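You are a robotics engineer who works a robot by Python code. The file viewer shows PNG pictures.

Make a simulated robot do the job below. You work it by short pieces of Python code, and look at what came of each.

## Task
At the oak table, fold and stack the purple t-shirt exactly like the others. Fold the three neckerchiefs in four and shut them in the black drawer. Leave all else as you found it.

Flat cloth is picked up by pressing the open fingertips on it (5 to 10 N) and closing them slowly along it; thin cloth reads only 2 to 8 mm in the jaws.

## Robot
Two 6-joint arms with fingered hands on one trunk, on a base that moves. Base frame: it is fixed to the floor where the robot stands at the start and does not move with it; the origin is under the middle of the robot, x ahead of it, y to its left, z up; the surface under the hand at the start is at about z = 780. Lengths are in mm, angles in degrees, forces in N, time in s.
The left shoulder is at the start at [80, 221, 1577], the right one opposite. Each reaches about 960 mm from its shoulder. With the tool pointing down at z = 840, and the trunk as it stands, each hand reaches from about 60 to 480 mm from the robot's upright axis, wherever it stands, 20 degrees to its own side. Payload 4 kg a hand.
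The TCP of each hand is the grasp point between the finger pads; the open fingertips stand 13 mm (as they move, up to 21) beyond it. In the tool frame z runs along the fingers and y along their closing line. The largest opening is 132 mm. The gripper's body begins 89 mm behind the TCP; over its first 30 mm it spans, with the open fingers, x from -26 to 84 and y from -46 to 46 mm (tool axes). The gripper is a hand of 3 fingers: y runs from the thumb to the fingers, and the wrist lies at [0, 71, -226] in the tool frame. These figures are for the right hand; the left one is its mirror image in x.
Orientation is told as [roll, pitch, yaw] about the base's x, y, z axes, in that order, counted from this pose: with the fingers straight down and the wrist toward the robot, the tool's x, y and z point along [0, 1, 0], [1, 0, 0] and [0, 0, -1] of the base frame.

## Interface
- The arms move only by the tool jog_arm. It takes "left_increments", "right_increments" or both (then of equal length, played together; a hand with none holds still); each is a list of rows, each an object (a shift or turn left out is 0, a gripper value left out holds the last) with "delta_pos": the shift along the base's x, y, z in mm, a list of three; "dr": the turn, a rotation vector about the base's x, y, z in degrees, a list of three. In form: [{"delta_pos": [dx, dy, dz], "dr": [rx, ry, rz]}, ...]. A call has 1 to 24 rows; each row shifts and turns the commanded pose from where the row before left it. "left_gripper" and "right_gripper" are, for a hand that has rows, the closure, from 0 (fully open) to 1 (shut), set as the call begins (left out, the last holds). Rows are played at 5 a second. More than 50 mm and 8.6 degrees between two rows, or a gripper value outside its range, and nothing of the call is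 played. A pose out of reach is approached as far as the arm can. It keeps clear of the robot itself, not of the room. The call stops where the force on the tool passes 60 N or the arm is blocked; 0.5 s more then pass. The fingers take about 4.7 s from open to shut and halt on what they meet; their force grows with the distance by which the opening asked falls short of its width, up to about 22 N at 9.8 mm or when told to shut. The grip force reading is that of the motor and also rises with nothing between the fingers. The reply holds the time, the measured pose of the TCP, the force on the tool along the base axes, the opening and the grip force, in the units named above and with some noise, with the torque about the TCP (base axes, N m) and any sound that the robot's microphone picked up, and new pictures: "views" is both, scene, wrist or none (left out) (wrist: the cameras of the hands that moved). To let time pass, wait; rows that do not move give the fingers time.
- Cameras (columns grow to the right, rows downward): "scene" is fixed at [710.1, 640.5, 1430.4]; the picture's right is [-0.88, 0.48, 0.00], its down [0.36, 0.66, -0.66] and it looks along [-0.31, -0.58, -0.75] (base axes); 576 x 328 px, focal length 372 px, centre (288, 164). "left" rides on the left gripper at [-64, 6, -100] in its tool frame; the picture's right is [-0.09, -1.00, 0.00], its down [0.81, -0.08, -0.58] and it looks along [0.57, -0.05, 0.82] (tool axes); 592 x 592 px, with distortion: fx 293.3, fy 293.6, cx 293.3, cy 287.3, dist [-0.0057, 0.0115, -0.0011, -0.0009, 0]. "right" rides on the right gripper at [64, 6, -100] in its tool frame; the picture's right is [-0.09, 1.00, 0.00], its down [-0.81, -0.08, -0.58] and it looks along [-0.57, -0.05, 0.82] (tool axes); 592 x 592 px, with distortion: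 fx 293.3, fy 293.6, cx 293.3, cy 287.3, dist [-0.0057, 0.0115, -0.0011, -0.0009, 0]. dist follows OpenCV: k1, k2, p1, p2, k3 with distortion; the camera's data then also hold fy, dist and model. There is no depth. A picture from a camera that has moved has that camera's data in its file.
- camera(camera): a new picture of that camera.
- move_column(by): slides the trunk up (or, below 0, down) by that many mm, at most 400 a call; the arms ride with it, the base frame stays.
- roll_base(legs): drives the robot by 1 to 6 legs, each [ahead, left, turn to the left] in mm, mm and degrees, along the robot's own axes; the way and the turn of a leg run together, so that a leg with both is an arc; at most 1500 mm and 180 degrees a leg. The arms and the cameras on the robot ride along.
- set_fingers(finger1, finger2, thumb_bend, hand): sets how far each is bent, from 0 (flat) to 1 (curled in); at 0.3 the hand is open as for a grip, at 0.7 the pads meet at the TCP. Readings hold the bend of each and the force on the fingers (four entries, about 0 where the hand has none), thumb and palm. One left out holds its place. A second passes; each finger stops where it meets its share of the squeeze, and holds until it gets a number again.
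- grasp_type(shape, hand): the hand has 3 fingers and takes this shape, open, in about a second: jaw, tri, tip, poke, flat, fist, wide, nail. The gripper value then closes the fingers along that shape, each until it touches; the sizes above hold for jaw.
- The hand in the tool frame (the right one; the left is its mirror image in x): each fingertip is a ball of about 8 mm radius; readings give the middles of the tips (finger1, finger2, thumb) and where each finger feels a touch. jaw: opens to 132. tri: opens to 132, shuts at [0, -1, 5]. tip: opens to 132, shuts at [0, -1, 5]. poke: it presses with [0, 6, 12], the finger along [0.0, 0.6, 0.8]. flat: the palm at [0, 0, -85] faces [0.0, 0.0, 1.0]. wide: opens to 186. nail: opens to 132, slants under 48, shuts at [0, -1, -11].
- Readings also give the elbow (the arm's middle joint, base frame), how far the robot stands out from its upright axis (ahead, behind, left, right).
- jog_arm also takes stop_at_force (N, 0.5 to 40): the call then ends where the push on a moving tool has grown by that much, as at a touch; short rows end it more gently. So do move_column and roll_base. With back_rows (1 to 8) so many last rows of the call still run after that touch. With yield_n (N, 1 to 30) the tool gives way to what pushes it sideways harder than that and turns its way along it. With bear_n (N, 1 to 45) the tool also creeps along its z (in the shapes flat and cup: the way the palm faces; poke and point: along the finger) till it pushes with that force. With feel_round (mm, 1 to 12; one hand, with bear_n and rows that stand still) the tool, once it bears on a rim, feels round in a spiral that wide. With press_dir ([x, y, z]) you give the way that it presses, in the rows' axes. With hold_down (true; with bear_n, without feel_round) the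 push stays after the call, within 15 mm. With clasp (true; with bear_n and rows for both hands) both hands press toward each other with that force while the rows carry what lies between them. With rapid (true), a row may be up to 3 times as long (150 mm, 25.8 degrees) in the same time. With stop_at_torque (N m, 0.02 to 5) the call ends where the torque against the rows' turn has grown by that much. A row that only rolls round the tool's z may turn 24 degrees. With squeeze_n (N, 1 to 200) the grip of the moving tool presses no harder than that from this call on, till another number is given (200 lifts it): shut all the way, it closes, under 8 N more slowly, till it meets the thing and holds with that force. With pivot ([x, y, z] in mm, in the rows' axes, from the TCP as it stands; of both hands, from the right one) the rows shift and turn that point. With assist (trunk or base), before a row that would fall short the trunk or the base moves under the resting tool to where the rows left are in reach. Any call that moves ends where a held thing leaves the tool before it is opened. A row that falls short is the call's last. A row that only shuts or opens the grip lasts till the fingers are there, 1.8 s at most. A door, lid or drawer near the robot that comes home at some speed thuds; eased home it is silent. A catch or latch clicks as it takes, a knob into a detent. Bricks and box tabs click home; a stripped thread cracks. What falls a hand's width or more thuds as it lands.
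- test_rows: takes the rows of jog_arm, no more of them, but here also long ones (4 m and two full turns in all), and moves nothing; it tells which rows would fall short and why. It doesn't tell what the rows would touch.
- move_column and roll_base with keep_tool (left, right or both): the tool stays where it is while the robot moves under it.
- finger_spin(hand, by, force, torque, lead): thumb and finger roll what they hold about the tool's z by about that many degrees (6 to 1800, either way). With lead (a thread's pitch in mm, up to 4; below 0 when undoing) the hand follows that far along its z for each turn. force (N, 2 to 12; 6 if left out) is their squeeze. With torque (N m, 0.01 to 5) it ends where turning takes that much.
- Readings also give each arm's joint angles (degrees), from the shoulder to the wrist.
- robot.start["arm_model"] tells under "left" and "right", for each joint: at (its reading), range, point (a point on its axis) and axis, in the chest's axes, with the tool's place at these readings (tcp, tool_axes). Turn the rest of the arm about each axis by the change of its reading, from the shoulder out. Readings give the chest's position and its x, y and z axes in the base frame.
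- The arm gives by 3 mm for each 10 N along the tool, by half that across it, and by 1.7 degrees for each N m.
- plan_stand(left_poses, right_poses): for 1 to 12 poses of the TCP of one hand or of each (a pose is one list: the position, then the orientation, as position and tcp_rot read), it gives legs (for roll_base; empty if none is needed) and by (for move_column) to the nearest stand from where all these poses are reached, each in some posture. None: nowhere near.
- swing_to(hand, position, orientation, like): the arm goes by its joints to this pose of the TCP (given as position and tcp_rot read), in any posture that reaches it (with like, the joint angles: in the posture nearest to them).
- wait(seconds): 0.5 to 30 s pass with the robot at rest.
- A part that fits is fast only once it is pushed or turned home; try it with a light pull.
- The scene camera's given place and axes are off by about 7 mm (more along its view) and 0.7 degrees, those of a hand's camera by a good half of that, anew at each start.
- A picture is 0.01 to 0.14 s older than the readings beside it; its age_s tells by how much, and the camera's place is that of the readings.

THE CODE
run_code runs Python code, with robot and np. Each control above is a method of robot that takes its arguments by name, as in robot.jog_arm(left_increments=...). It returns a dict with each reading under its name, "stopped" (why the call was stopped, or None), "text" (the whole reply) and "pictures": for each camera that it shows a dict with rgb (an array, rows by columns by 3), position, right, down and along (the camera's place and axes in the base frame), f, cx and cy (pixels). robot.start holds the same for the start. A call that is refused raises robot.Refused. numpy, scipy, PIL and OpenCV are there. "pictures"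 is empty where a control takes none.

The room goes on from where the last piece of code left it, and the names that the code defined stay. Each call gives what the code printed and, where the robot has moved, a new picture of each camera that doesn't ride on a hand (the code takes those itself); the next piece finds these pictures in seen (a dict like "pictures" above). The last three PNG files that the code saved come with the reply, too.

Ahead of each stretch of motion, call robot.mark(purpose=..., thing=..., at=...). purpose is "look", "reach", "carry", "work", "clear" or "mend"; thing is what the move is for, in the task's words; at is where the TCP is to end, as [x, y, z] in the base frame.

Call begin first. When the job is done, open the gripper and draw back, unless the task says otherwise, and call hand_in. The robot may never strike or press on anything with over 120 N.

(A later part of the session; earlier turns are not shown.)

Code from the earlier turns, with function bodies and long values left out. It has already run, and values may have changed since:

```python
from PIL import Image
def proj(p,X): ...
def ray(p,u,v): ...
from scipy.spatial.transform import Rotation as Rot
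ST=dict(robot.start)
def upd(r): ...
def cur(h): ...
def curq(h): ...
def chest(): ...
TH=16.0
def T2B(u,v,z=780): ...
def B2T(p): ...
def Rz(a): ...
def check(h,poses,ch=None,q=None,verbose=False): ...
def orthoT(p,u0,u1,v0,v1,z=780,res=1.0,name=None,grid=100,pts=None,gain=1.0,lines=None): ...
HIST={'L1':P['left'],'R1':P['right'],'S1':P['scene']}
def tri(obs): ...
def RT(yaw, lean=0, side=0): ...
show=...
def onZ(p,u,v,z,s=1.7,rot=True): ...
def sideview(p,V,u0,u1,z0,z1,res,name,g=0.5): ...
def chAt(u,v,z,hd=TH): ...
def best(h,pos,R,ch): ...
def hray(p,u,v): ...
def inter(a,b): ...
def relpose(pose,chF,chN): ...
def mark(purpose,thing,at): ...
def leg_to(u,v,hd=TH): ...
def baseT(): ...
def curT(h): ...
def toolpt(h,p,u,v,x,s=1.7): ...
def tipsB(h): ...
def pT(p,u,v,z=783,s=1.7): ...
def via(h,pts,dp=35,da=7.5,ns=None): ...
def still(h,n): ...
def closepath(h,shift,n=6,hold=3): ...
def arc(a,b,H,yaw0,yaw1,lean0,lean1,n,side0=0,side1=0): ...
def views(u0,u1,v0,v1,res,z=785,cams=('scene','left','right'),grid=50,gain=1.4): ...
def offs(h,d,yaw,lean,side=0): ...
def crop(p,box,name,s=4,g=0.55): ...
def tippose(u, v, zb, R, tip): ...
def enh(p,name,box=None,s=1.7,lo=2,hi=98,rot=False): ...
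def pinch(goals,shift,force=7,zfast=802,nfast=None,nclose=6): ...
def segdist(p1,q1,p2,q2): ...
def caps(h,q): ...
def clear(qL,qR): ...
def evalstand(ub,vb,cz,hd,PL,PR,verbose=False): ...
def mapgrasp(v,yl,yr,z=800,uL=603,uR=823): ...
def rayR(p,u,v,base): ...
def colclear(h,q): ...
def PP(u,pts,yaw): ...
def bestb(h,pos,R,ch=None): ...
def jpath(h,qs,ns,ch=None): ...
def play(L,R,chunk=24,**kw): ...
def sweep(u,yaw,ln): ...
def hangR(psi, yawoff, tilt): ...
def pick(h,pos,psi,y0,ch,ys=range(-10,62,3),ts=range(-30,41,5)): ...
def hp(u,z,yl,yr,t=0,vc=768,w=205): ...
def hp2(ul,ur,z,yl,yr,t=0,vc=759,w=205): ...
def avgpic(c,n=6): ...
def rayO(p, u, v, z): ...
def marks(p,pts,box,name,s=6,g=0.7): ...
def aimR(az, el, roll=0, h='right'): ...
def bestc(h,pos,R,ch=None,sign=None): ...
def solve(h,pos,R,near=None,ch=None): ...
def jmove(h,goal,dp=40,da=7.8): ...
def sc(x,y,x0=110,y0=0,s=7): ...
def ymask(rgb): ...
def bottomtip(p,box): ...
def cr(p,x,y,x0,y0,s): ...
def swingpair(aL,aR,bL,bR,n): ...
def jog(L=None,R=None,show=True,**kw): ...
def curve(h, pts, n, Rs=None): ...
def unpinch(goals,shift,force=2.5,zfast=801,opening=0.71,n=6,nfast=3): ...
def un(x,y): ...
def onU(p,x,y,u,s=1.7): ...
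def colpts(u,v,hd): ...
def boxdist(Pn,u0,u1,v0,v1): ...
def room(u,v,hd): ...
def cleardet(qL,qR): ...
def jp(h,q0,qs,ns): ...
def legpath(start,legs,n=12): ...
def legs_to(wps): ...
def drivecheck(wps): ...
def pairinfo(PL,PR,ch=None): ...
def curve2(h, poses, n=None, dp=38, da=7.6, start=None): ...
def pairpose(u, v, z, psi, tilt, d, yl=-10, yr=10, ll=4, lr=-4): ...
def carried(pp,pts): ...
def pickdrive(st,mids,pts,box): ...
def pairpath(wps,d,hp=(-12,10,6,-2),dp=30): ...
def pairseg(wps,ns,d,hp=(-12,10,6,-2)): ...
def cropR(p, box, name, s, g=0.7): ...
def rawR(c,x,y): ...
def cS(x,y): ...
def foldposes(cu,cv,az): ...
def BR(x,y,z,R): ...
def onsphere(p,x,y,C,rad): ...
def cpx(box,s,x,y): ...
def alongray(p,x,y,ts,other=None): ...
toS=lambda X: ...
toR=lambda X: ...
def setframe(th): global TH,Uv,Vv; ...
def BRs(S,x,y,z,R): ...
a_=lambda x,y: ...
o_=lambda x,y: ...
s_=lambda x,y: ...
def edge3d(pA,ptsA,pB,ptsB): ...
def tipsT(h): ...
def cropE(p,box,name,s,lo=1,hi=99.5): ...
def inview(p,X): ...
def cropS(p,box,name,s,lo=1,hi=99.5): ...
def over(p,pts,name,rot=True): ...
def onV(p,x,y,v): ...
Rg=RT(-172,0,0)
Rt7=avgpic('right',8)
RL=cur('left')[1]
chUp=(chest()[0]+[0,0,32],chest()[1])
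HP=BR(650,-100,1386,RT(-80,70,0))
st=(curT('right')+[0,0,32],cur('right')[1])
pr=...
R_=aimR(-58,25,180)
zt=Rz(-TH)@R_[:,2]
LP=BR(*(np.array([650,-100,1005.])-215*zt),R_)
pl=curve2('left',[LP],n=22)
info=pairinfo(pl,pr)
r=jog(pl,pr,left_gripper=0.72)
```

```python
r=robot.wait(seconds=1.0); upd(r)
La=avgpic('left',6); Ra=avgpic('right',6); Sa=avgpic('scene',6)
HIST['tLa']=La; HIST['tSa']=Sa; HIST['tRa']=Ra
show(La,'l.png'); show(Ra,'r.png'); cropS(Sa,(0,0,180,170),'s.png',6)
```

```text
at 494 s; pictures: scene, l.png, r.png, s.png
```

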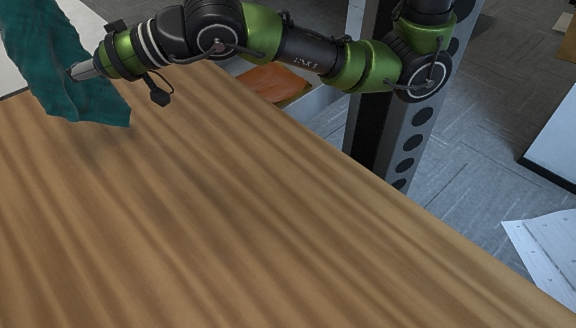

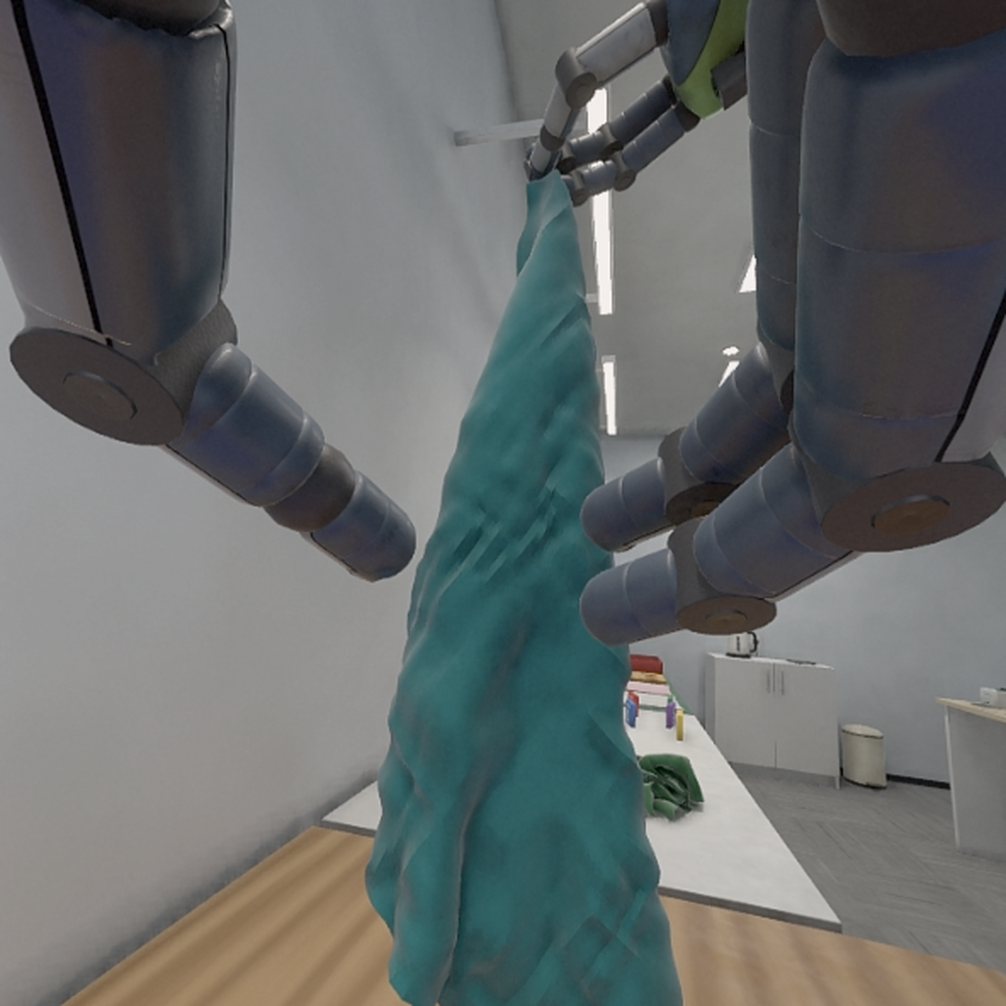

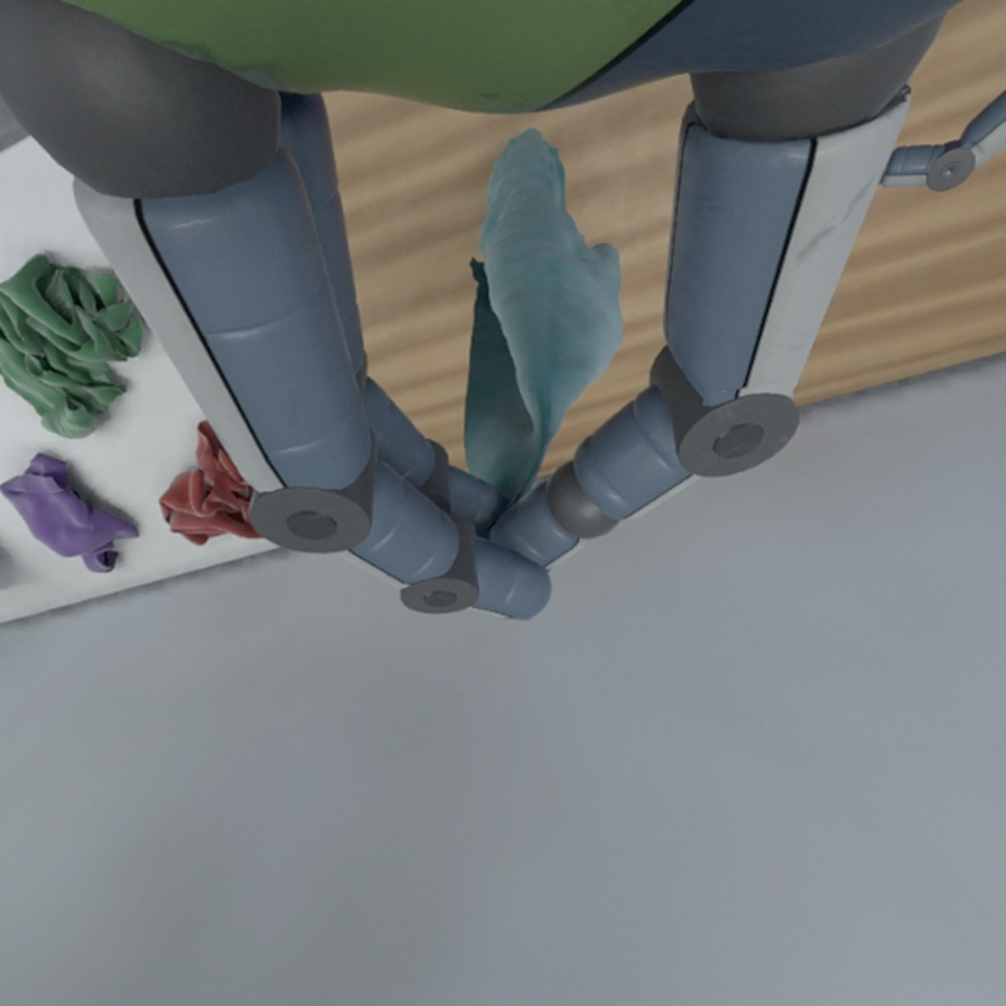

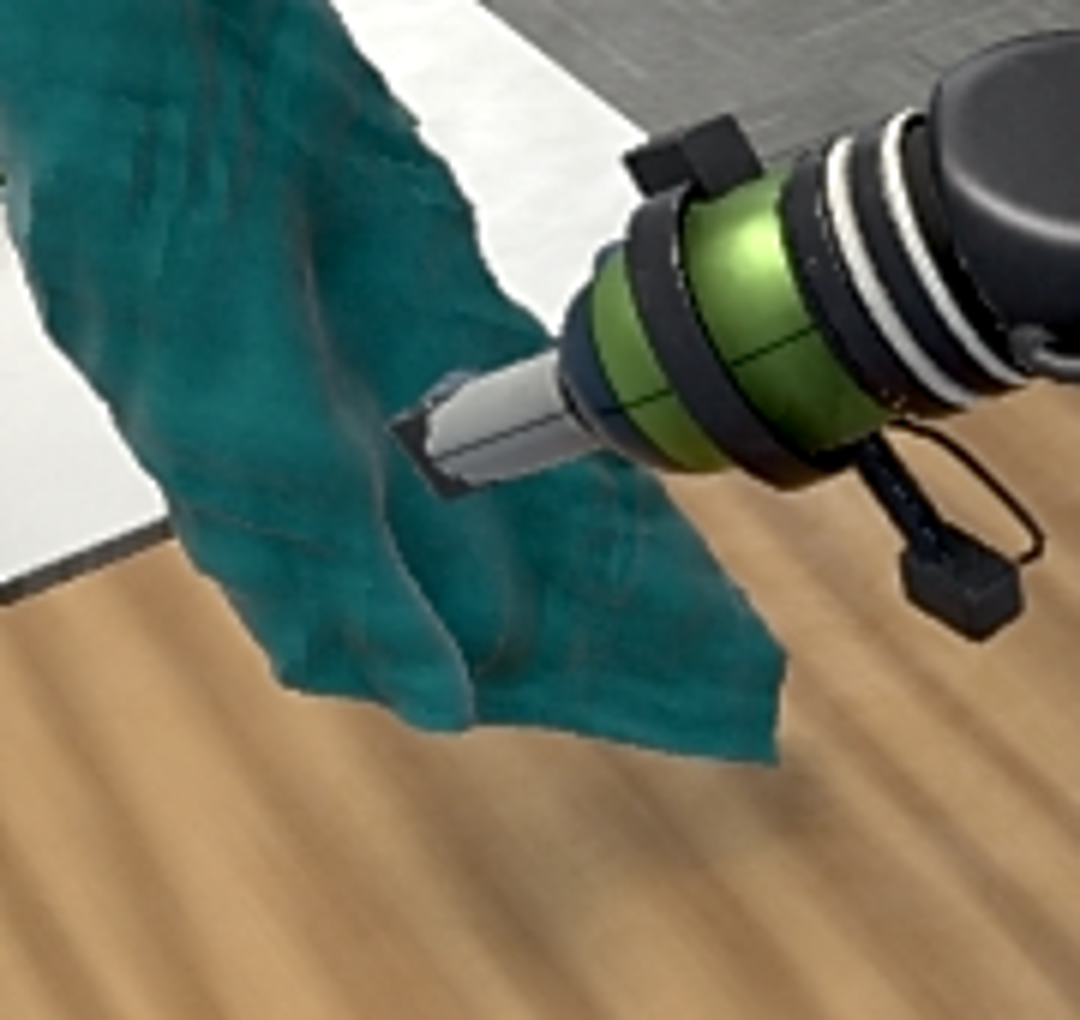

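```python
Ra=avgpic('right',16); HIST['tRa']=Ra
c1=cropE(Ra,(440,100,660,540),'r.png',4); c2=cropE(Ra,(450,200,560,330),'o.png',12)
Hh=cur('right')[0]+cur('right')[1]@np.array([-6,-1,5])
def onS(p,x,y,C,rad):
    d=ray(p,x,y); o=p['position']-C; b=o@d; t=-b+np.sqrt(b*b-o@o+rad*rad); return p['position']+t*d
def toBR(X):
    (u,v),hd=baseT(); t=B2T(X); return np.round(Rz(-(hd-TH))@(t-[u,v,0]),1)
for nm,q,rad in [('corner1',(473,258),385),('nearfold',(532,128),480),('bulge',(610,248),450),('hem2',(482,245),385),('hem2b',(492,180),385),('hem1',(465,430),150)]:
    x,y=un(*q); X=onS(Ra,(x+.5)/1.7-.5,(y+.5)/1.7-.5,Hh,rad); print(nm,np.round(B2T(X)),toBR(X),np.round((591-proj(La,X))*1.7),np.round(proj(Sa,X)*6))
```

```text
corner1 [ 721. -405.  998.] [ 645.1 -159.8  998.2] [563. 730.] [348. 320.]
nearfold [ 649. -329.  910.] [ 550.1 -116.9  909.9] [687. 987.] [730. 532.]
bulge [ 763. -288.  933.] [640.4 -35.6 933.3] [434. 927.] [455. 677.]
hem2 [ 714. -394.  997.] [ 634.9 -152.   997.4] [571. 736.] [381. 327.]
hem2b [ 674. -368. 1001.] [ 588.1 -143.5 1001.4] [635. 749.] [520. 301.]
hem1 [ 777. -398. 1238.] [ 694.6 -132.8 1238.2] [510. 395.] [-302. -418.]
at 494 s; pictures: r.png, o.png
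```

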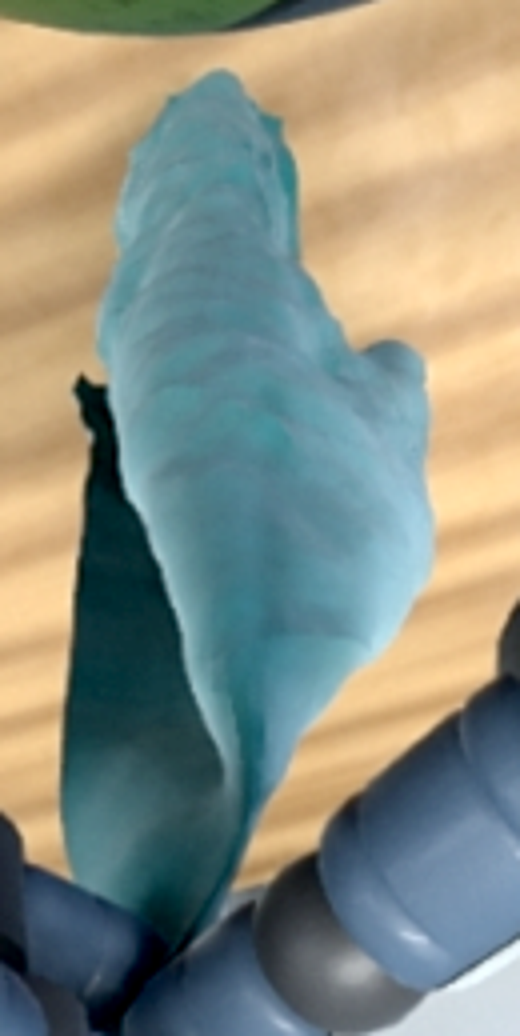

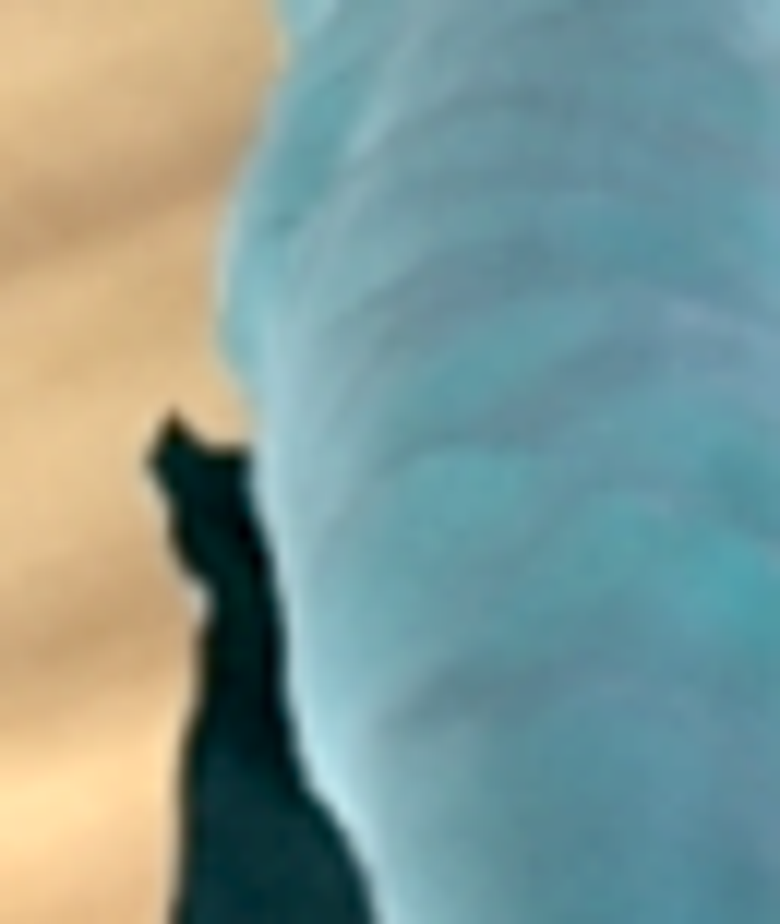

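```python
Xf=onS(Sa,*cpx((0,0),6,285,685),Hh,430); print('far fold bottom',toBR(Xf))
(ub,vb),hd=baseT(); S_=(ub,vb,hd-TH)
def twist(R):
    # azimuth (base-rel, R given base-rel in table-frame convention) of the closing line once the exit direction -x droops to straight down
    Rl=Rz(-TH)@R; e=-Rl[:,0]; ax=np.cross(e,[0,0,-1.]); s=np.linalg.norm(ax)
    Q=np.eye(3) if s<1e-6 else Rot.from_rotvec(ax/s*np.arctan2(s,-e[2])).as_matrix()
    y=Q@Rl[:,1]; return np.degrees(np.arctan2(y[1],y[0]))
t0=twist(RT(-80,70,0)); print(t0)
res=[]
for cz in (1441,1500):
  ch=(chest()[0]+[0,0,cz-1441],chest()[1])
  for x in (520,580,640):
    for y in (-120,-200,-280,-360):
      for az in (-40,-60,-80,-100):
        for ln in (50,70,85):
          for yw in (-90,-120):
            R_=Rz(az)@RT(yw,ln,0); tw=(twist(R_)-t0+180)%360-180
            if tw>-62: continue
            qR,mR=solve('right',*BRs(S_,x,y,1386,R_),ch=ch)
            if mR<6: continue
            c=np.array([x,y,998.])+Rz(tw)@np.array([-5,-60,0.])
            RL_=aimR(min(59+tw,-15),22,180); zt=Rz(-TH)@RL_[:,2]
            qL,mL=solve('left',*BRs(S_,*c,RL_),ch=ch); qL2,mL2=solve('left',*BRs(S_,*(c-110*zt),RL_),ch=ch)
            if min(mL,mL2)<6: continue
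            cl=min(clear(qL,qR),clear(qL2,qR),colclear('left',qL2),colclear('right',qR))
            res.append((cz,x,y,az,ln,yw,round(tw),round(mR),round(min(mL,mL2)),round(cl),np.round(qR).astype(int).tolist(),np.round(qL).astype(int).tolist()))
res=[t for t in res if t[9]>25]
res.sort(key=lambda t:t[6]-min(t[7],15)*1.0)
print(len(res))
for t in [t for t in res if t[0]==1441][:18]: print(t)
for t in [t for t in res if t[0]==1500][:6]: print(t)
```

```text
far fold bottom [683.  -21.1 956.9]
-88.23238070417891
29
(1441, 640, -120, -100, 70, -90, -102, 15, 27, 56, [-31, 57, 74, -78, -100, 153], [-38, 0, 99, -55, -45, -47])
(1441, 640, -120, -100, 85, -90, -102, 21, 27, 37, [-32, 53, 71, -88, -94, 149], [-38, 0, 99, -55, -45, -47])
(1441, 640, -360, -100, 50, -90, -102, 13, 46, 28, [-5, 54, 97, -48, -102, 143], [-58, 30, 57, -72, -58, -22])
(1441, 640, -280, -100, 50, -90, -102, 11, 44, 37, [-13, 55, 94, -55, -104, 147], [-53, 18, 76, -67, -55, -32])
(1441, 640, -200, -100, 50, -90, -102, 9, 34, 55, [-21, 57, 89, -60, -106, 152], [-46, 8, 89, -61, -51, -39])
(1441, 580, -360, -100, 50, -90, -102, 8, 39, 33, [-5, 49, 110, -50, -107, 136], [-63, 25, 66, -71, -64, -24])
(1441, 640, -120, -100, 50, -90, -102, 8, 27, 75, [-28, 61, 80, -64, -107, 159], [-38, 0, 99, -55, -45, -47])
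(1441, 640, -120, -80, 50, -90, -82, 12, 33, 32, [-29, 54, 96, -52, -103, 145], [-50, 8, 90, -70, -72, -28])
(1441, 640, -200, -80, 50, -90, -82, 12, 27, 28, [-21, 51, 104, -46, -103, 139], [-56, 18, 76, -72, -77, -23])
(1441, 640, -280, -80, 50, -90, -82, 12, 25, 35, [-12, 50, 109, -39, -103, 134], [-60, 31, 56, -74, -79, -15])
(1441, 580, -120, -80, 50, -90, -82, 7, 24, 33, [-33, 50, 108, -56, -108, 140], [-56, 2, 96, -71, -79, -27])
(1500, 580, -120, -100, 85, -90, -102, 19, 31, 37, [-35, 41, 84, -90, -96, 149], [-44, -7, 96, -67, -46, -31])
(1500, 640, -120, -100, 85, -90, -102, 16, 36, 66, [-32, 48, 69, -88, -94, 156], [-38, 0, 89, -65, -40, -34])
(1500, 640, -200, -100, 70, -90, -102, 20, 43, 37, [-25, 46, 85, -74, -95, 152], [-46, 9, 78, -69, -47, -27])
(1500, 640, -360, -100, 50, -90, -102, 17, 38, 33, [-5, 47, 99, -48, -98, 147], [-58, 35, 40, -81, -54, -7])
(1500, 640, -280, -100, 50, -90, -102, 14, 52, 44, [-13, 48, 96, -54, -101, 151], [-53, 20, 64, -74, -52, -19])
(1500, 580, -120, -100, 70, -90, -102, 13, 31, 52, [-34, 45, 88, -80, -102, 152], [-44, -7, 96, -67, -46, -31])
at 494 s; pictures: none, as the robot has not moved
```

```python
HP2=BR(645,-120,1386,Rz(-98)@RT(-90,72,0))
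mid=BR(648,-110,1386,Rz(-47)@RT(-86,71,0))
pr=curve2('right',[mid,HP2],n=18)
RL_=aimR(-38,22,180); zt=Rz(-TH)@RL_[:,2]; c=np.array([587,-103,1005.])
LP=BR(*(c-150*zt),RL_); print(np.round(c-150*zt))
pl=curve2('left',[BR(500,40,1080,aimR(-48,23,180)),LP],n=18)
info=pairinfo(pl,pr); print(info); assert info['margin']>5 and info['clear']>20
mark('reach','teal neckerchief',T2B(*BR(*c,RL_)[0]))
r=jog(pl+[pl[-1]]*4,pr+[pr[-1]]*4)
La=avgpic('left',6); Ra=avgpic('right',6); Sa=avgpic('scene',6)
show(La,'l.png'); show(Ra,'r.png'); cropS(Sa,(0,0,180,170),'s.png',6)
```

```text
[ 477.  -17. 1061.]
{'clear': 37, 'at': 14, 'margin': 15, 'jump': 8, 'qL': [-41, -19, 127, -55, -57, -51], 'qR': [-32, 56, 75, -78, -97, 152], 'step': [7.7, 5.7]}
t=499.6 stopped=None base=[179.9, 37.0, -6.1] chest_z=1440.9
 left: p=[652.7, -31.6, 1060.9] rot=[68.4, 0.0, -134.0] F=[0.1, 1.5, 0.6] w=36.7 gf=0.1 q=[-42.2, -19.0, 0.0, 127.2, -55.8, -57.1, -49.5]
 right: p=[807.9, -151.4, 1386.2] rot=[72.0, -0.1, 166.1] F=[-0.2, 2.3, 3.6] w=0.0 gf=21.4 q=[-31.6, 55.3, 0.0, 76.4, -78.3, -97.6, 150.7]
at 500 s; pictures: scene, l.png, r.png, s.png
```

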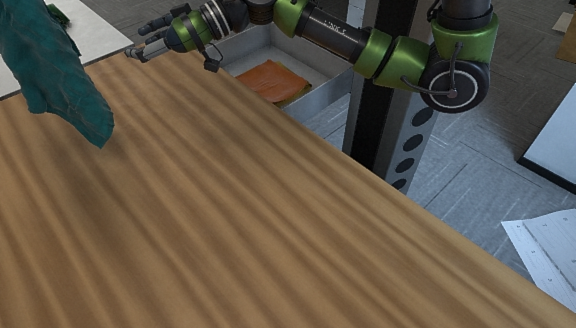

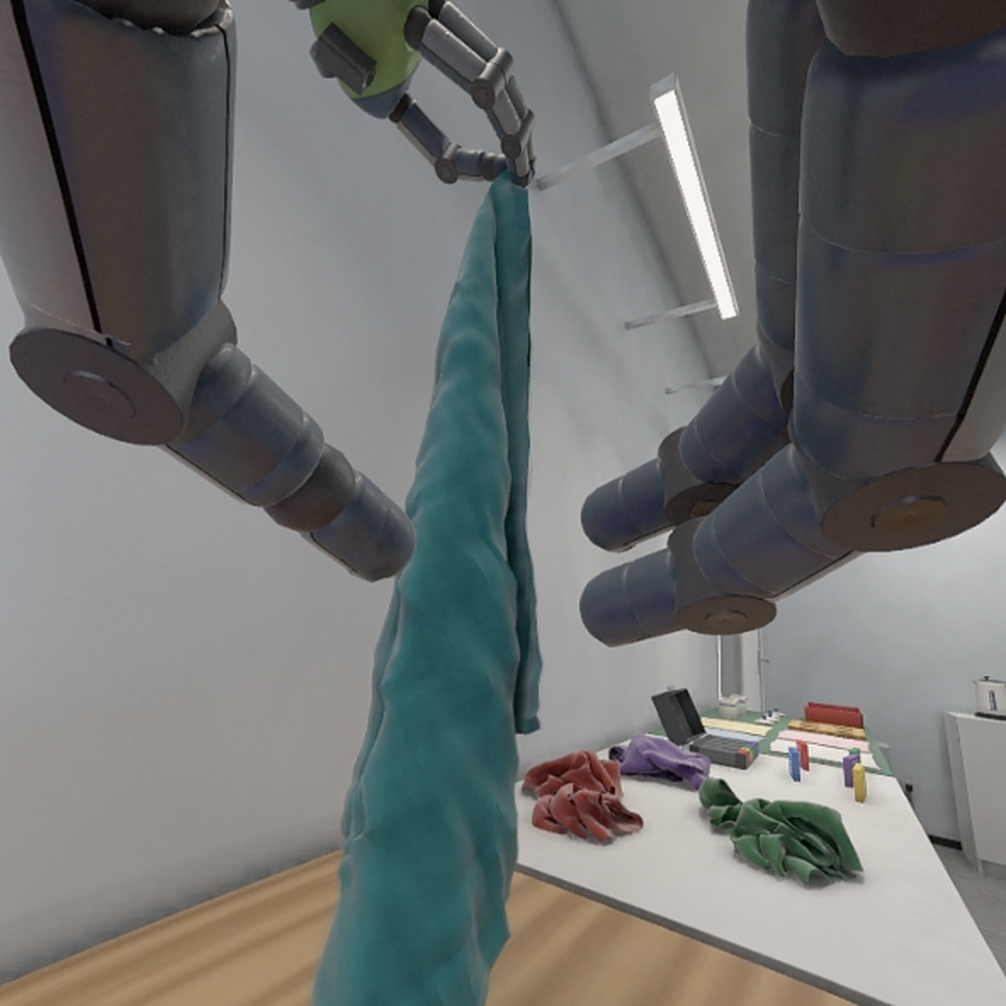

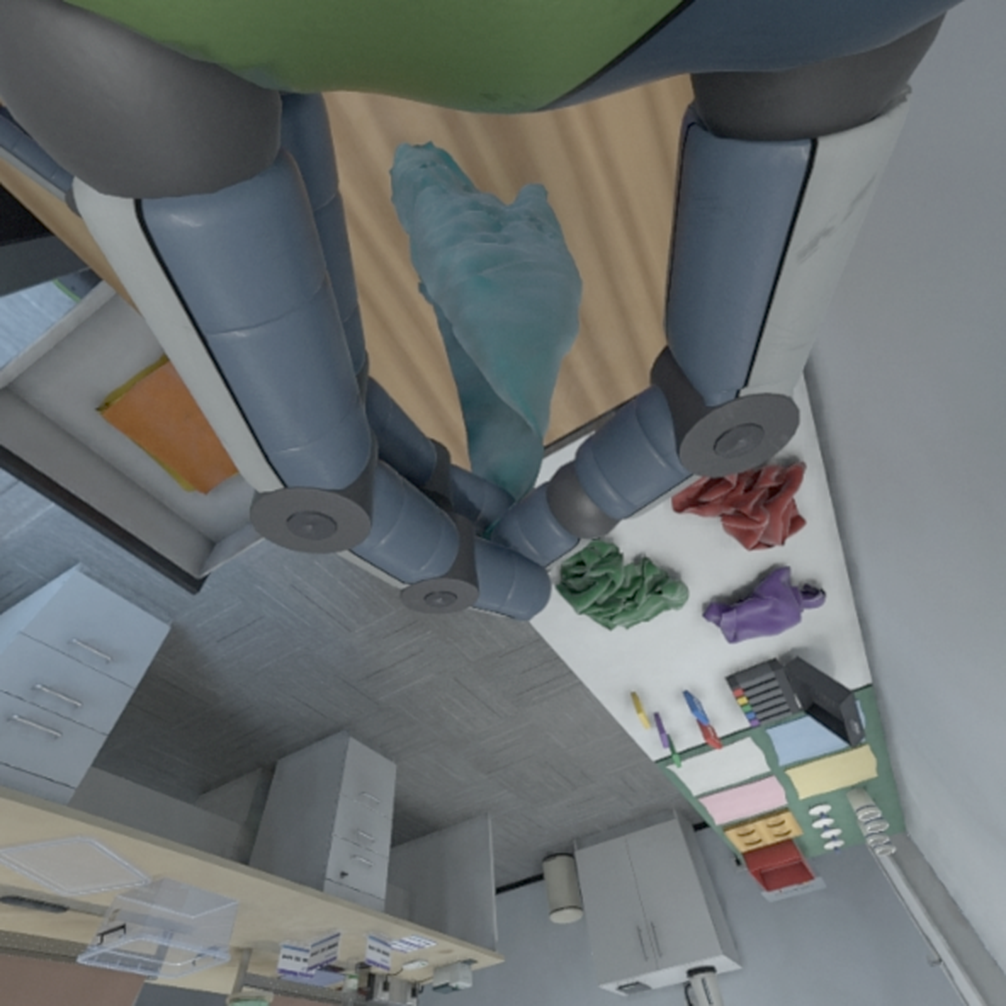

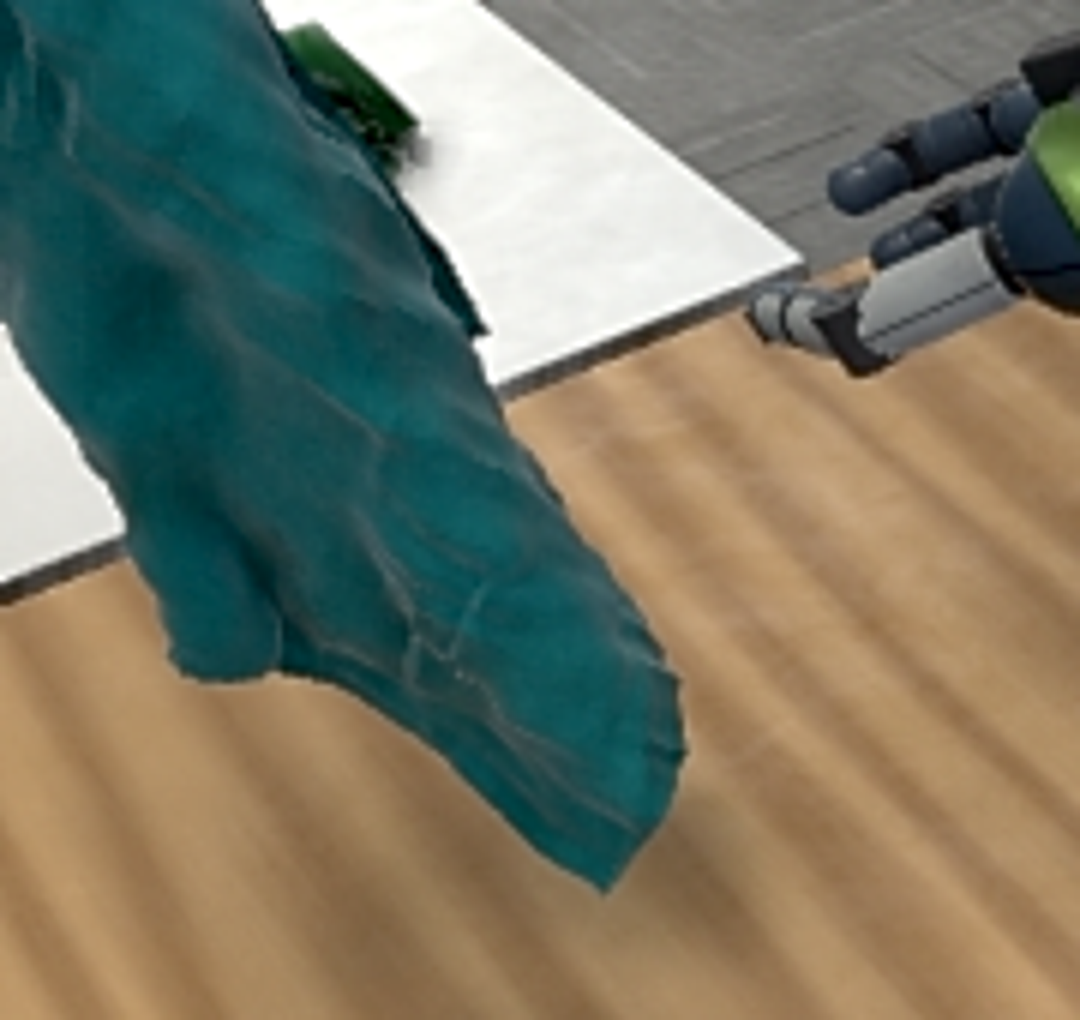

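```python
La=avgpic('left',8); Ra=avgpic('right',8); Sa=avgpic('scene',8)
HIST['tLb']=La; HIST['tSb']=Sa; HIST['tRb']=Ra
c1=cropE(La,(400,480,700,900),'l.png',4); c2=cropE(Ra,(350,110,620,450),'r.png',5); cropS(Sa,(20,10,140,110),'s.png',9)
```

```text
at 500 s; pictures: l.png, r.png, s.png
```

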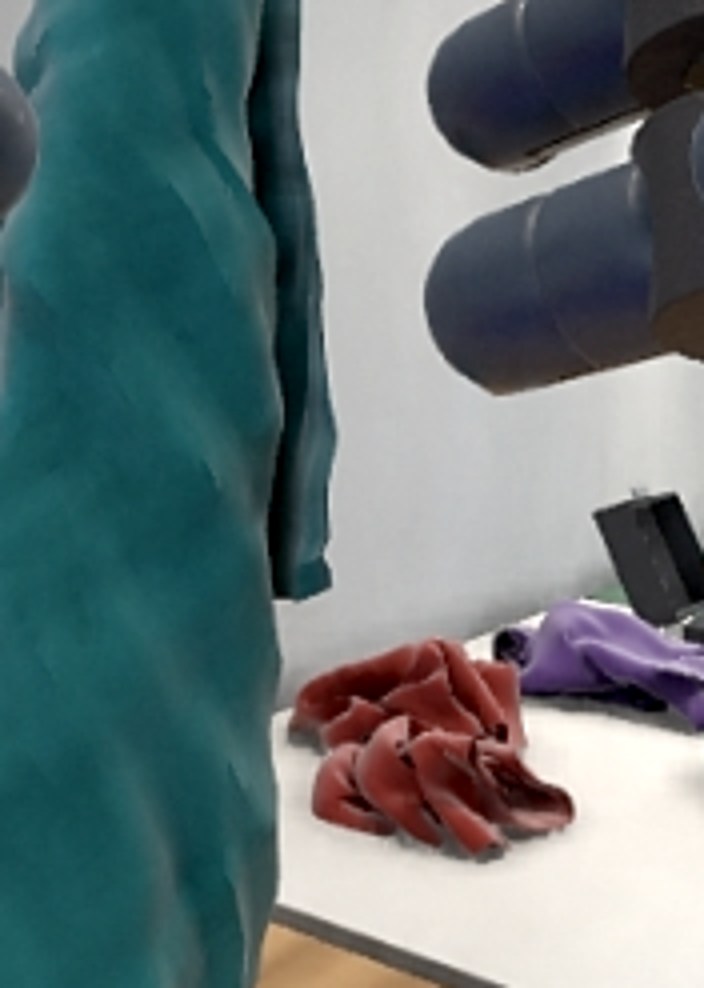

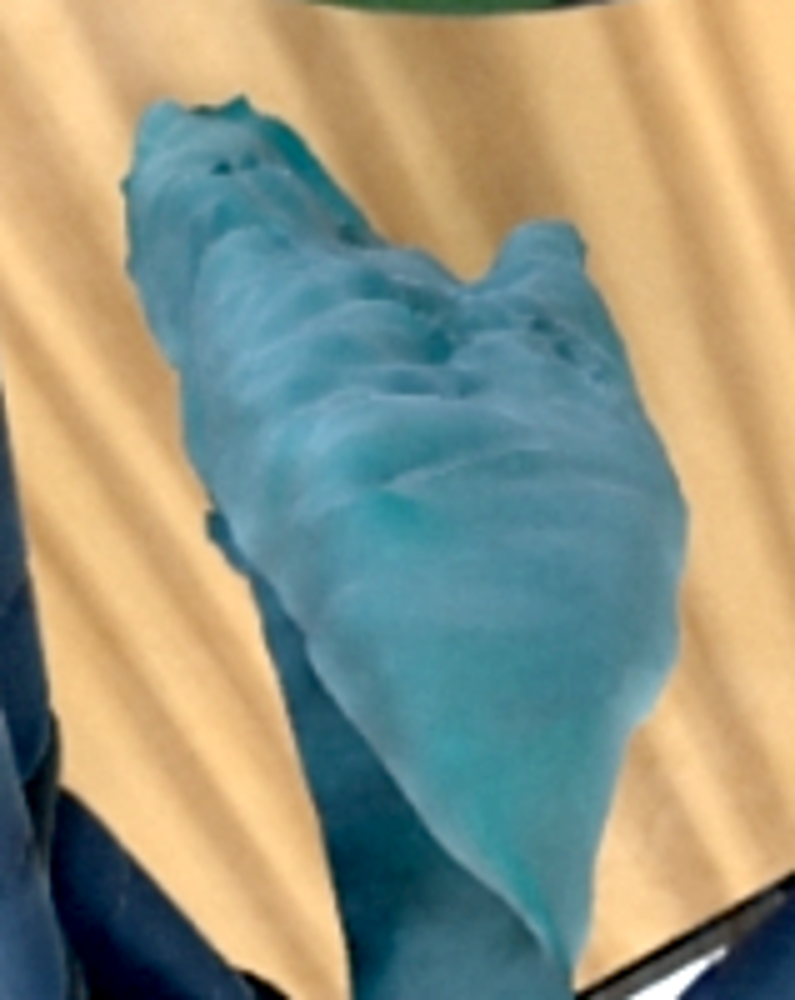

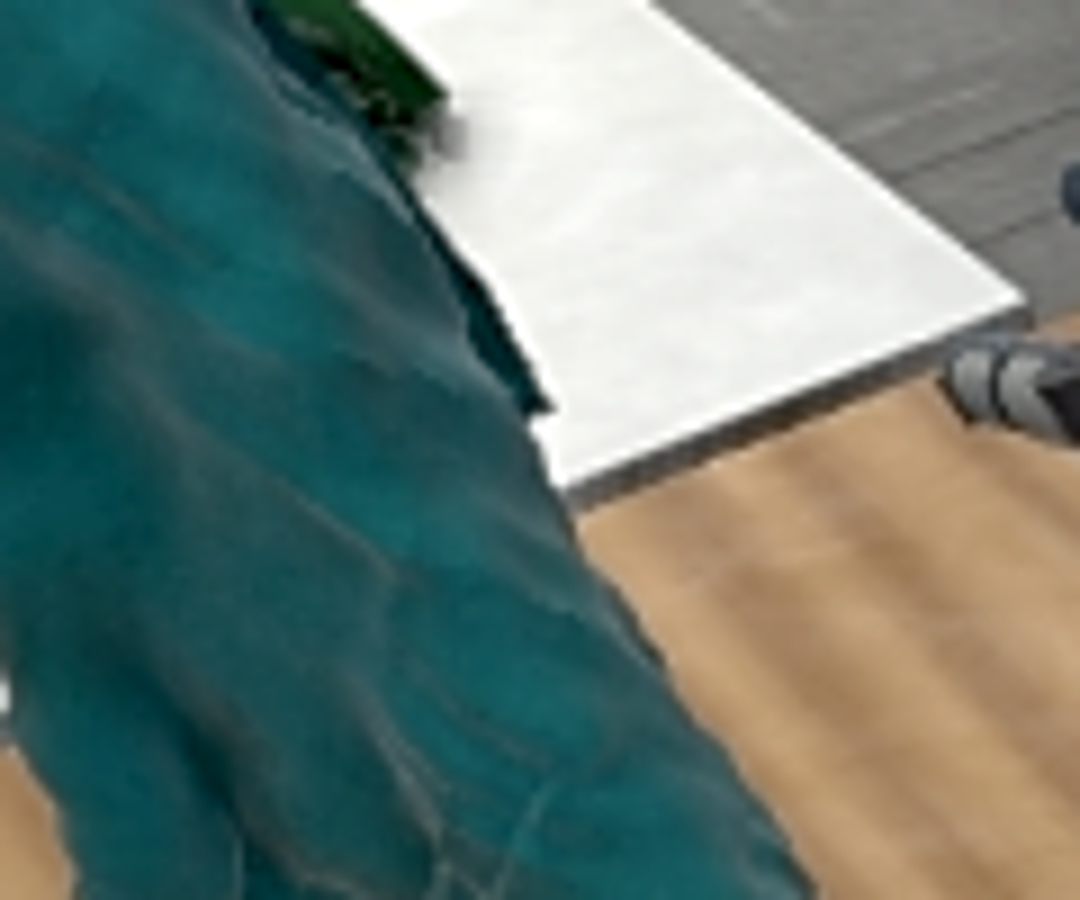

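```python
oL=(La,*rawR(c1,331,590),1); oR=(Ra,*rawR(c2,208,513),1); oS=(Sa,*cpx((20,10),9,556,411),1)
for ob in ([oL,oR],[oL,oS],[oR,oS],[oL,oR,oS]):
    X,e=tri(ob); print(toBR(X),e,round(np.linalg.norm(X-cur('right')[0])))
Hh=cur('right')[0]+cur('right')[1]@np.array([-6,-1,5]); print('holder',toBR(Hh),'camL',toBR(La['position']))
for nm,q,rad in [('nearfold bottom',(160,100),470),('tip',(240,97),560),('sil a',(125,185),420),('sil b',(130,270),420),('sil c',(178,365),400),('sil d',(185,440),300),('bulge',(545,222),440),('hem',(262,600),300),('hem',(320,830),200)]:
    X=onS(Ra,*rawR(c2,*q),Hh,rad); print(nm,toBR(X),np.round((591-proj(La,X))*1.7),np.round(proj(Sa,X)*6))
```

```text
[ 597.6 -137.   991.1] [np.float64(1.5), np.float64(1.5)] 398
[ 602.3 -140.7  991.8] [np.float64(2.3), np.float64(2.3)] 397
[ 599.1 -136.6  997.1] [np.float64(1.8), np.float64(1.8)] 392
[ 599.2 -137.7  993.2] [np.float64(2.8), np.float64(2.3), np.float64(3.2)] 396
holder [ 645.2 -123.6 1378.9] camL [ 382.    48.2 1037.8]
nearfold bottom [605.4 -37.7 918.6] [326. 930.] [581. 680.]
tip [626.  -40.1 825.5] [ 270. 1199.] [619. 879.]
sil a [594.1 -55.4 967.7] [396. 797.] [556. 528.]
sil b [589.2 -75.3 965.5] [442. 801.] [570. 497.]
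sil c [597.9 -99.4 982.5] [481. 751.] [519. 422.]
sil d [ 605.5 -104.2 1082.2] [499. 551.] [361. 145.]
bulge [713.7 -85.9 946. ] [359. 771.] [202. 613.]
hem [ 614.5 -143.7 1081.2] [543. 564.] [331.  96.]
hem [ 624.2 -165.4 1184.5] [568. 422.] [ 126. -274.]
at 500 s; pictures: none, as the robot has not moved
```

```python
Cn=np.array([598,-137,992.])
qR=curq('right')
for az in (-5,-12,-20,-28):
  for el in (10,22,35):
   for roll in (180,):
    RL_=aimR(az,el,roll); zt=Rz(-TH)@RL_[:,2]; out=[]
    for back in (90,-8):
        q,m=solve('left',*BRs(S_,*(Cn+[0,0,13]-back*zt),RL_))
        out.append(None if q is None else (np.round(q).astype(int).tolist(),round(m),round(clear(q,qR)),round(colclear('left',q))))
    print(az,el,out)
print({k:v for k,v in ST.items() if 'elbow' in k}); print([toBR(np.array(ST[h+'_elbow'])) for h in ('left','right')])
```

```text
-5 10 [([-63, 11, 82, -83, -99, -8], 16, 121, 145), ([-54, 21, 65, -82, -89, -3], 26, 95, 196)]
-5 22 [([-61, 13, 90, -75, -102, -25], 13, 67, 154), ([-53, 22, 71, -73, -91, -17], 24, 69, 201)]
-5 35 [([-58, 17, 94, -68, -107, -41], 8, 22, 175), ([-51, 24, 74, -64, -95, -31], 20, 38, 215)]
-12 10 [([-61, 5, 89, -82, -90, -11], 25, 105, 131), ([-53, 17, 71, -83, -81, -6], 34, 101, 184)]
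-12 22 [([-59, 8, 97, -74, -94, -29], 21, 48, 141), ([-52, 18, 77, -73, -84, -22], 31, 72, 189)]
-12 35 [([-56, 13, 100, -66, -100, -46], 15, -3, 165), ([-50, 21, 80, -63, -89, -37], 26, 38, 205)]
-20 10 [([-58, -1, 96, -81, -79, -13], 36, 90, 115), ([-50, 12, 77, -82, -71, -9], 44, 102, 171)]
-20 22 [([-56, 2, 103, -71, -84, -33], 31, 29, 126), ([-50, 14, 83, -71, -74, -26], 41, 65, 178)]
-20 35 [([-53, 9, 106, -62, -92, -51], 23, -27, 153), ([-48, 17, 85, -61, -81, -43], 34, 35, 195)]
-28 10 [([-53, -5, 101, -79, -66, -16], 46, 81, 99), ([-47, 9, 82, -81, -60, -12], 55, 93, 161)]
-28 22 [([-51, -2, 108, -66, -72, -38], 39, 17, 112), ([-47, 10, 87, -68, -65, -32], 50, 54, 168)]
-28 35 [([-49, 5, 111, -56, -83, -58], 32, -47, 143), ([-46, 14, 89, -57, -73, -49], 42, 24, 187)]
{'left_elbow': [226.0, 314.0, 1074.0], 'right_elbow': [534.0, -47.0, 1259.0]}
[array([  16.5,  280.4, 1074. ]), array([ 361.1,  -45.9, 1259. ])]
at 500 s; pictures: none, as the robot has not moved
```

```python
RL_=aimR(-12,16,180); zt=Rz(-TH)@RL_[:,2]; pre=Cn+[0,0,13]-70*zt; print(np.round(pre))
pl=curve2('left',[BR(490,-80,1042,aimR(-24,18,180)),BR(*pre,RL_)],dp=18,da=4.5)
info=pairinfo(pl,still('right',len(pl))); print(len(pl),info); assert info['margin']>5 and info['clear']>20
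mark('reach','teal neckerchief',T2B(*BR(*(Cn+[0,0,13]),RL_)[0]))
r=jog(pl+[pl[-1]],None,left_gripper=0.78)
Lb=avgpic('left',8); Rb=avgpic('right',8); Sb=avgpic('scene',8)
over(Lb,[(BR(*Cn,RL_)[0],'red')],'l.png'); c2=cropE(Rb,(300,100,620,450),'r.png',5); cropS(Sb,(20,10,140,110),'s.png',9)
```

```text
[ 532. -123. 1024.]
8 {'clear': 42, 'at': 1, 'margin': 18, 'jump': 6, 'qL': [-59, 8, 90, -78, -89, -19], 'qR': [-31, 56, 75, -78, -97, 151], 'step': [17.4, 3.5]}
t=502.9 stopped=None base=[179.9, 37.1, -6.1] chest_z=1440.9
 left: p=[695.4, -142.9, 1024.8] rot=[73.9, -0.1, -108.2] F=[-1.5, -0.1, 0.3] w=28.4 gf=0.0 q=[-59.1, 7.8, 0.0, 90.9, -77.6, -90.0, -19.2]
at 503 s; pictures: scene, l.png, r.png, s.png
```

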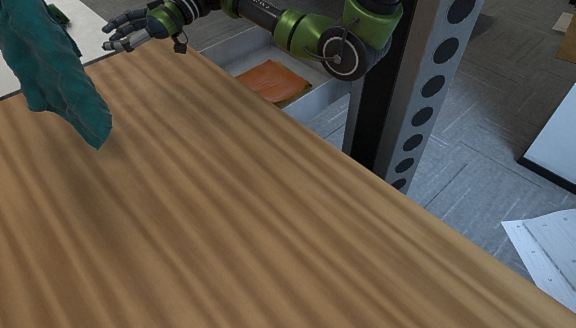

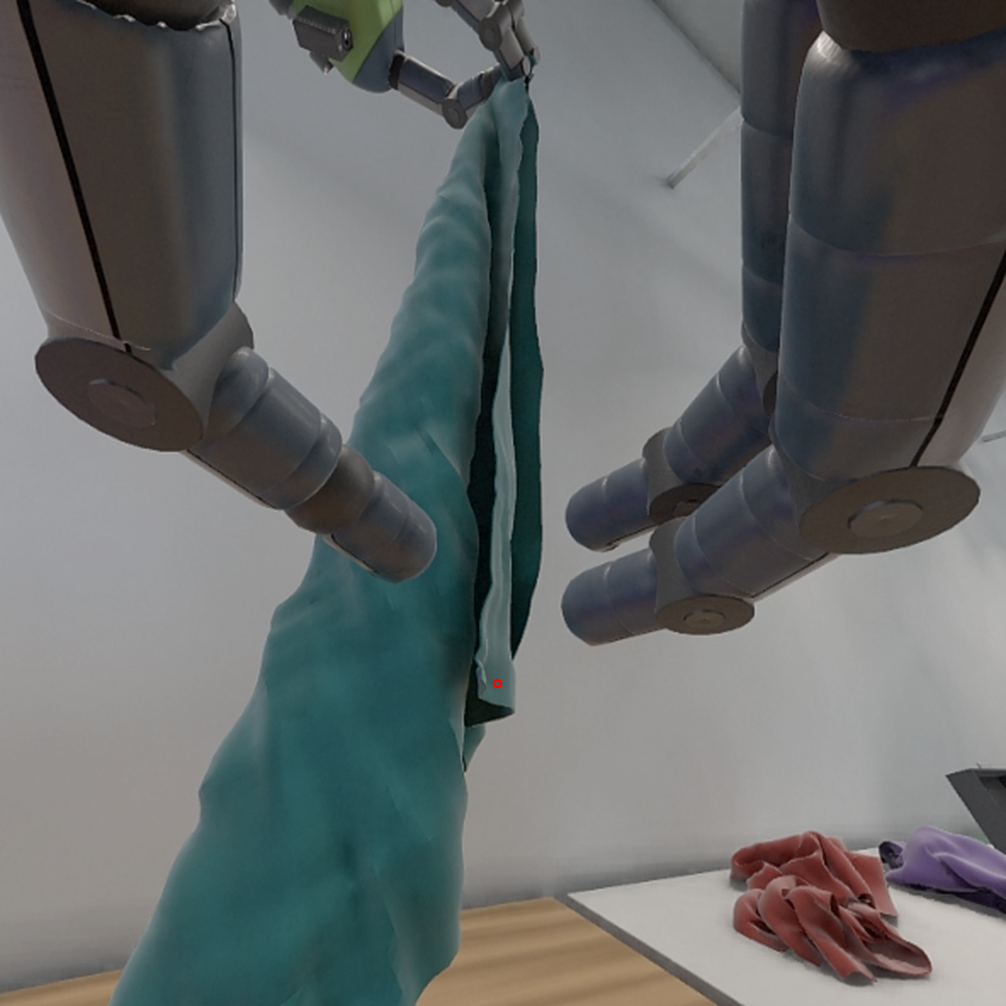

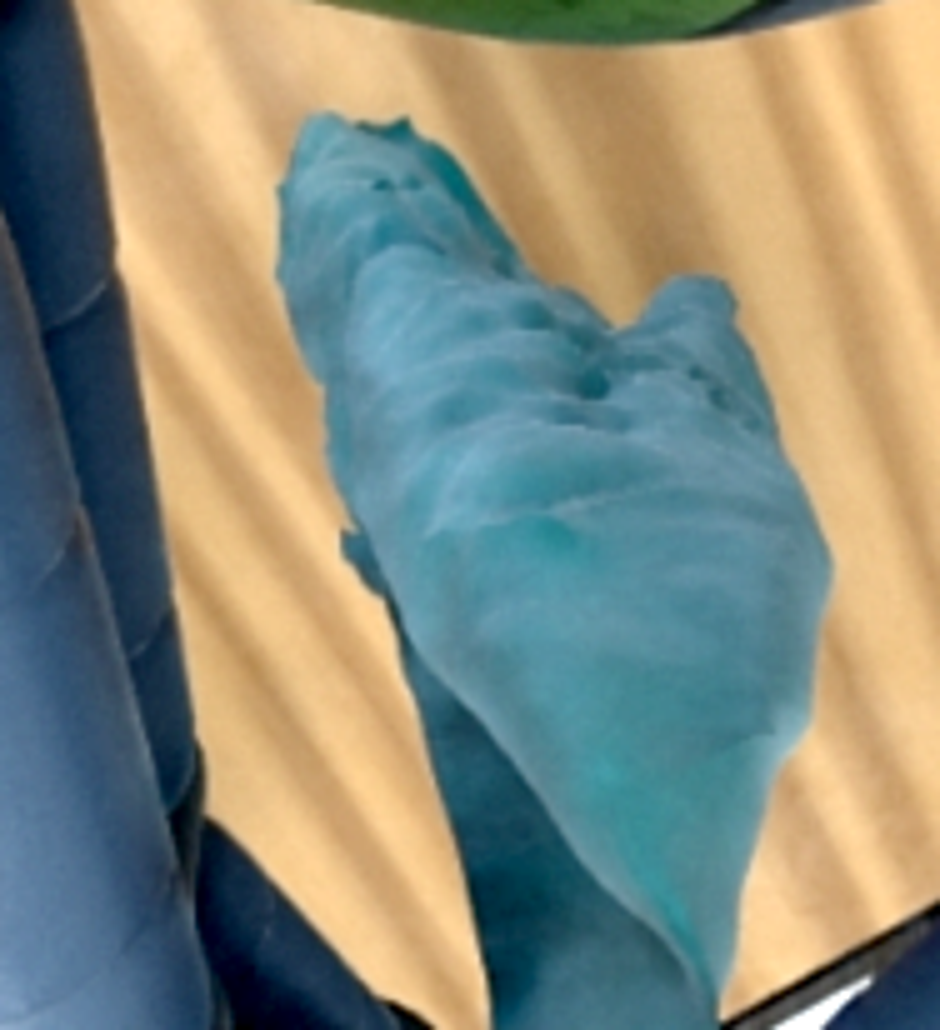

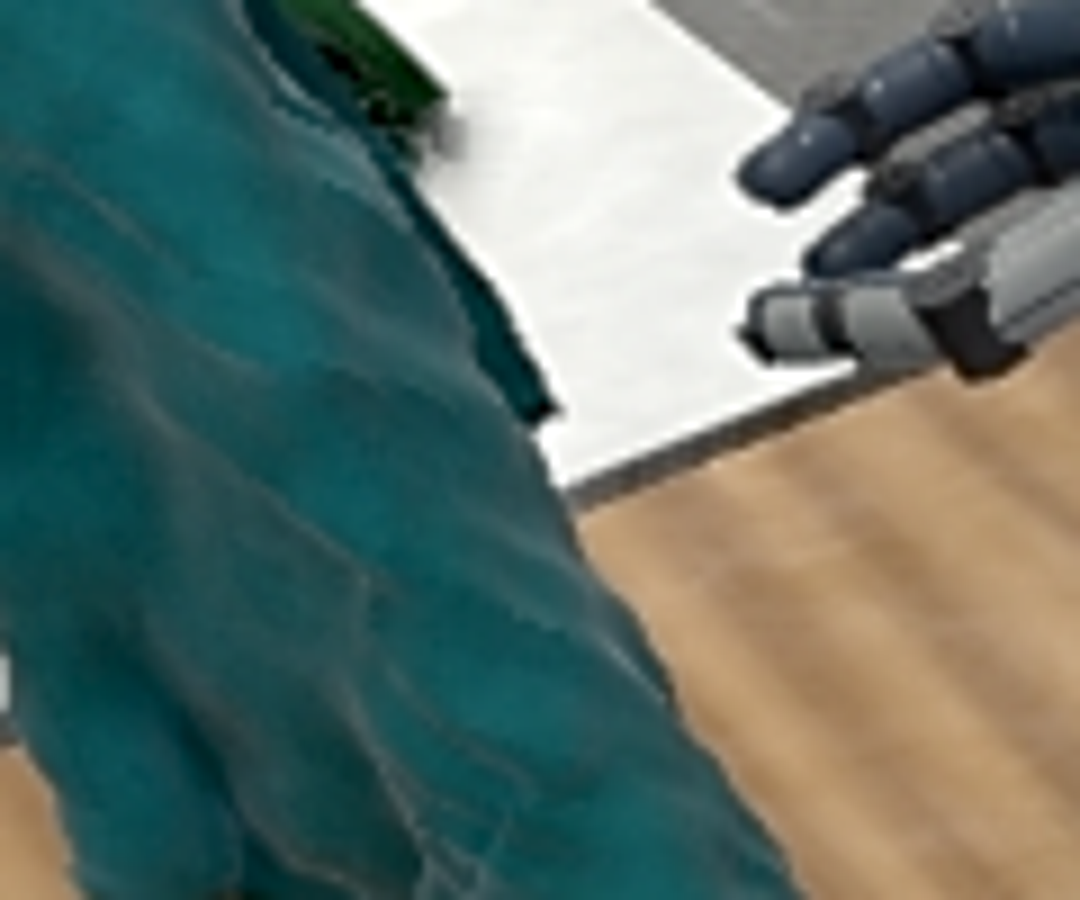

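```python
Lb=avgpic('left',24); HIST['tLc']=Lb; HIST['tRc']=Rb; HIST['tSc']=Sb
def cropG(p,box,name,s,hi=110):
    x0,y0,x1,y1=[b/1.7 for b in box]
    I=Image.fromarray(p['rgb']).rotate(180).crop((int(x0),int(y0),int(x1),int(y1)))
    a=np.asarray(I).astype(float); a=(255*(a/hi).clip(0,1)**0.7).astype(np.uint8)
    I=Image.fromarray(a); I.resize((I.width*s,I.height*s),Image.BICUBIC).save(name); return int(x0),int(y0),s
c3=cropG(Lb,(420,580,580,800),'l.png',8,130); c4=cropG(Lb,(420,40,600,620),'o.png',3,130); c1=cropG(La,(480,620,580,780),'r.png',10,130)
```

```text
at 503 s; pictures: l.png, o.png, r.png
```

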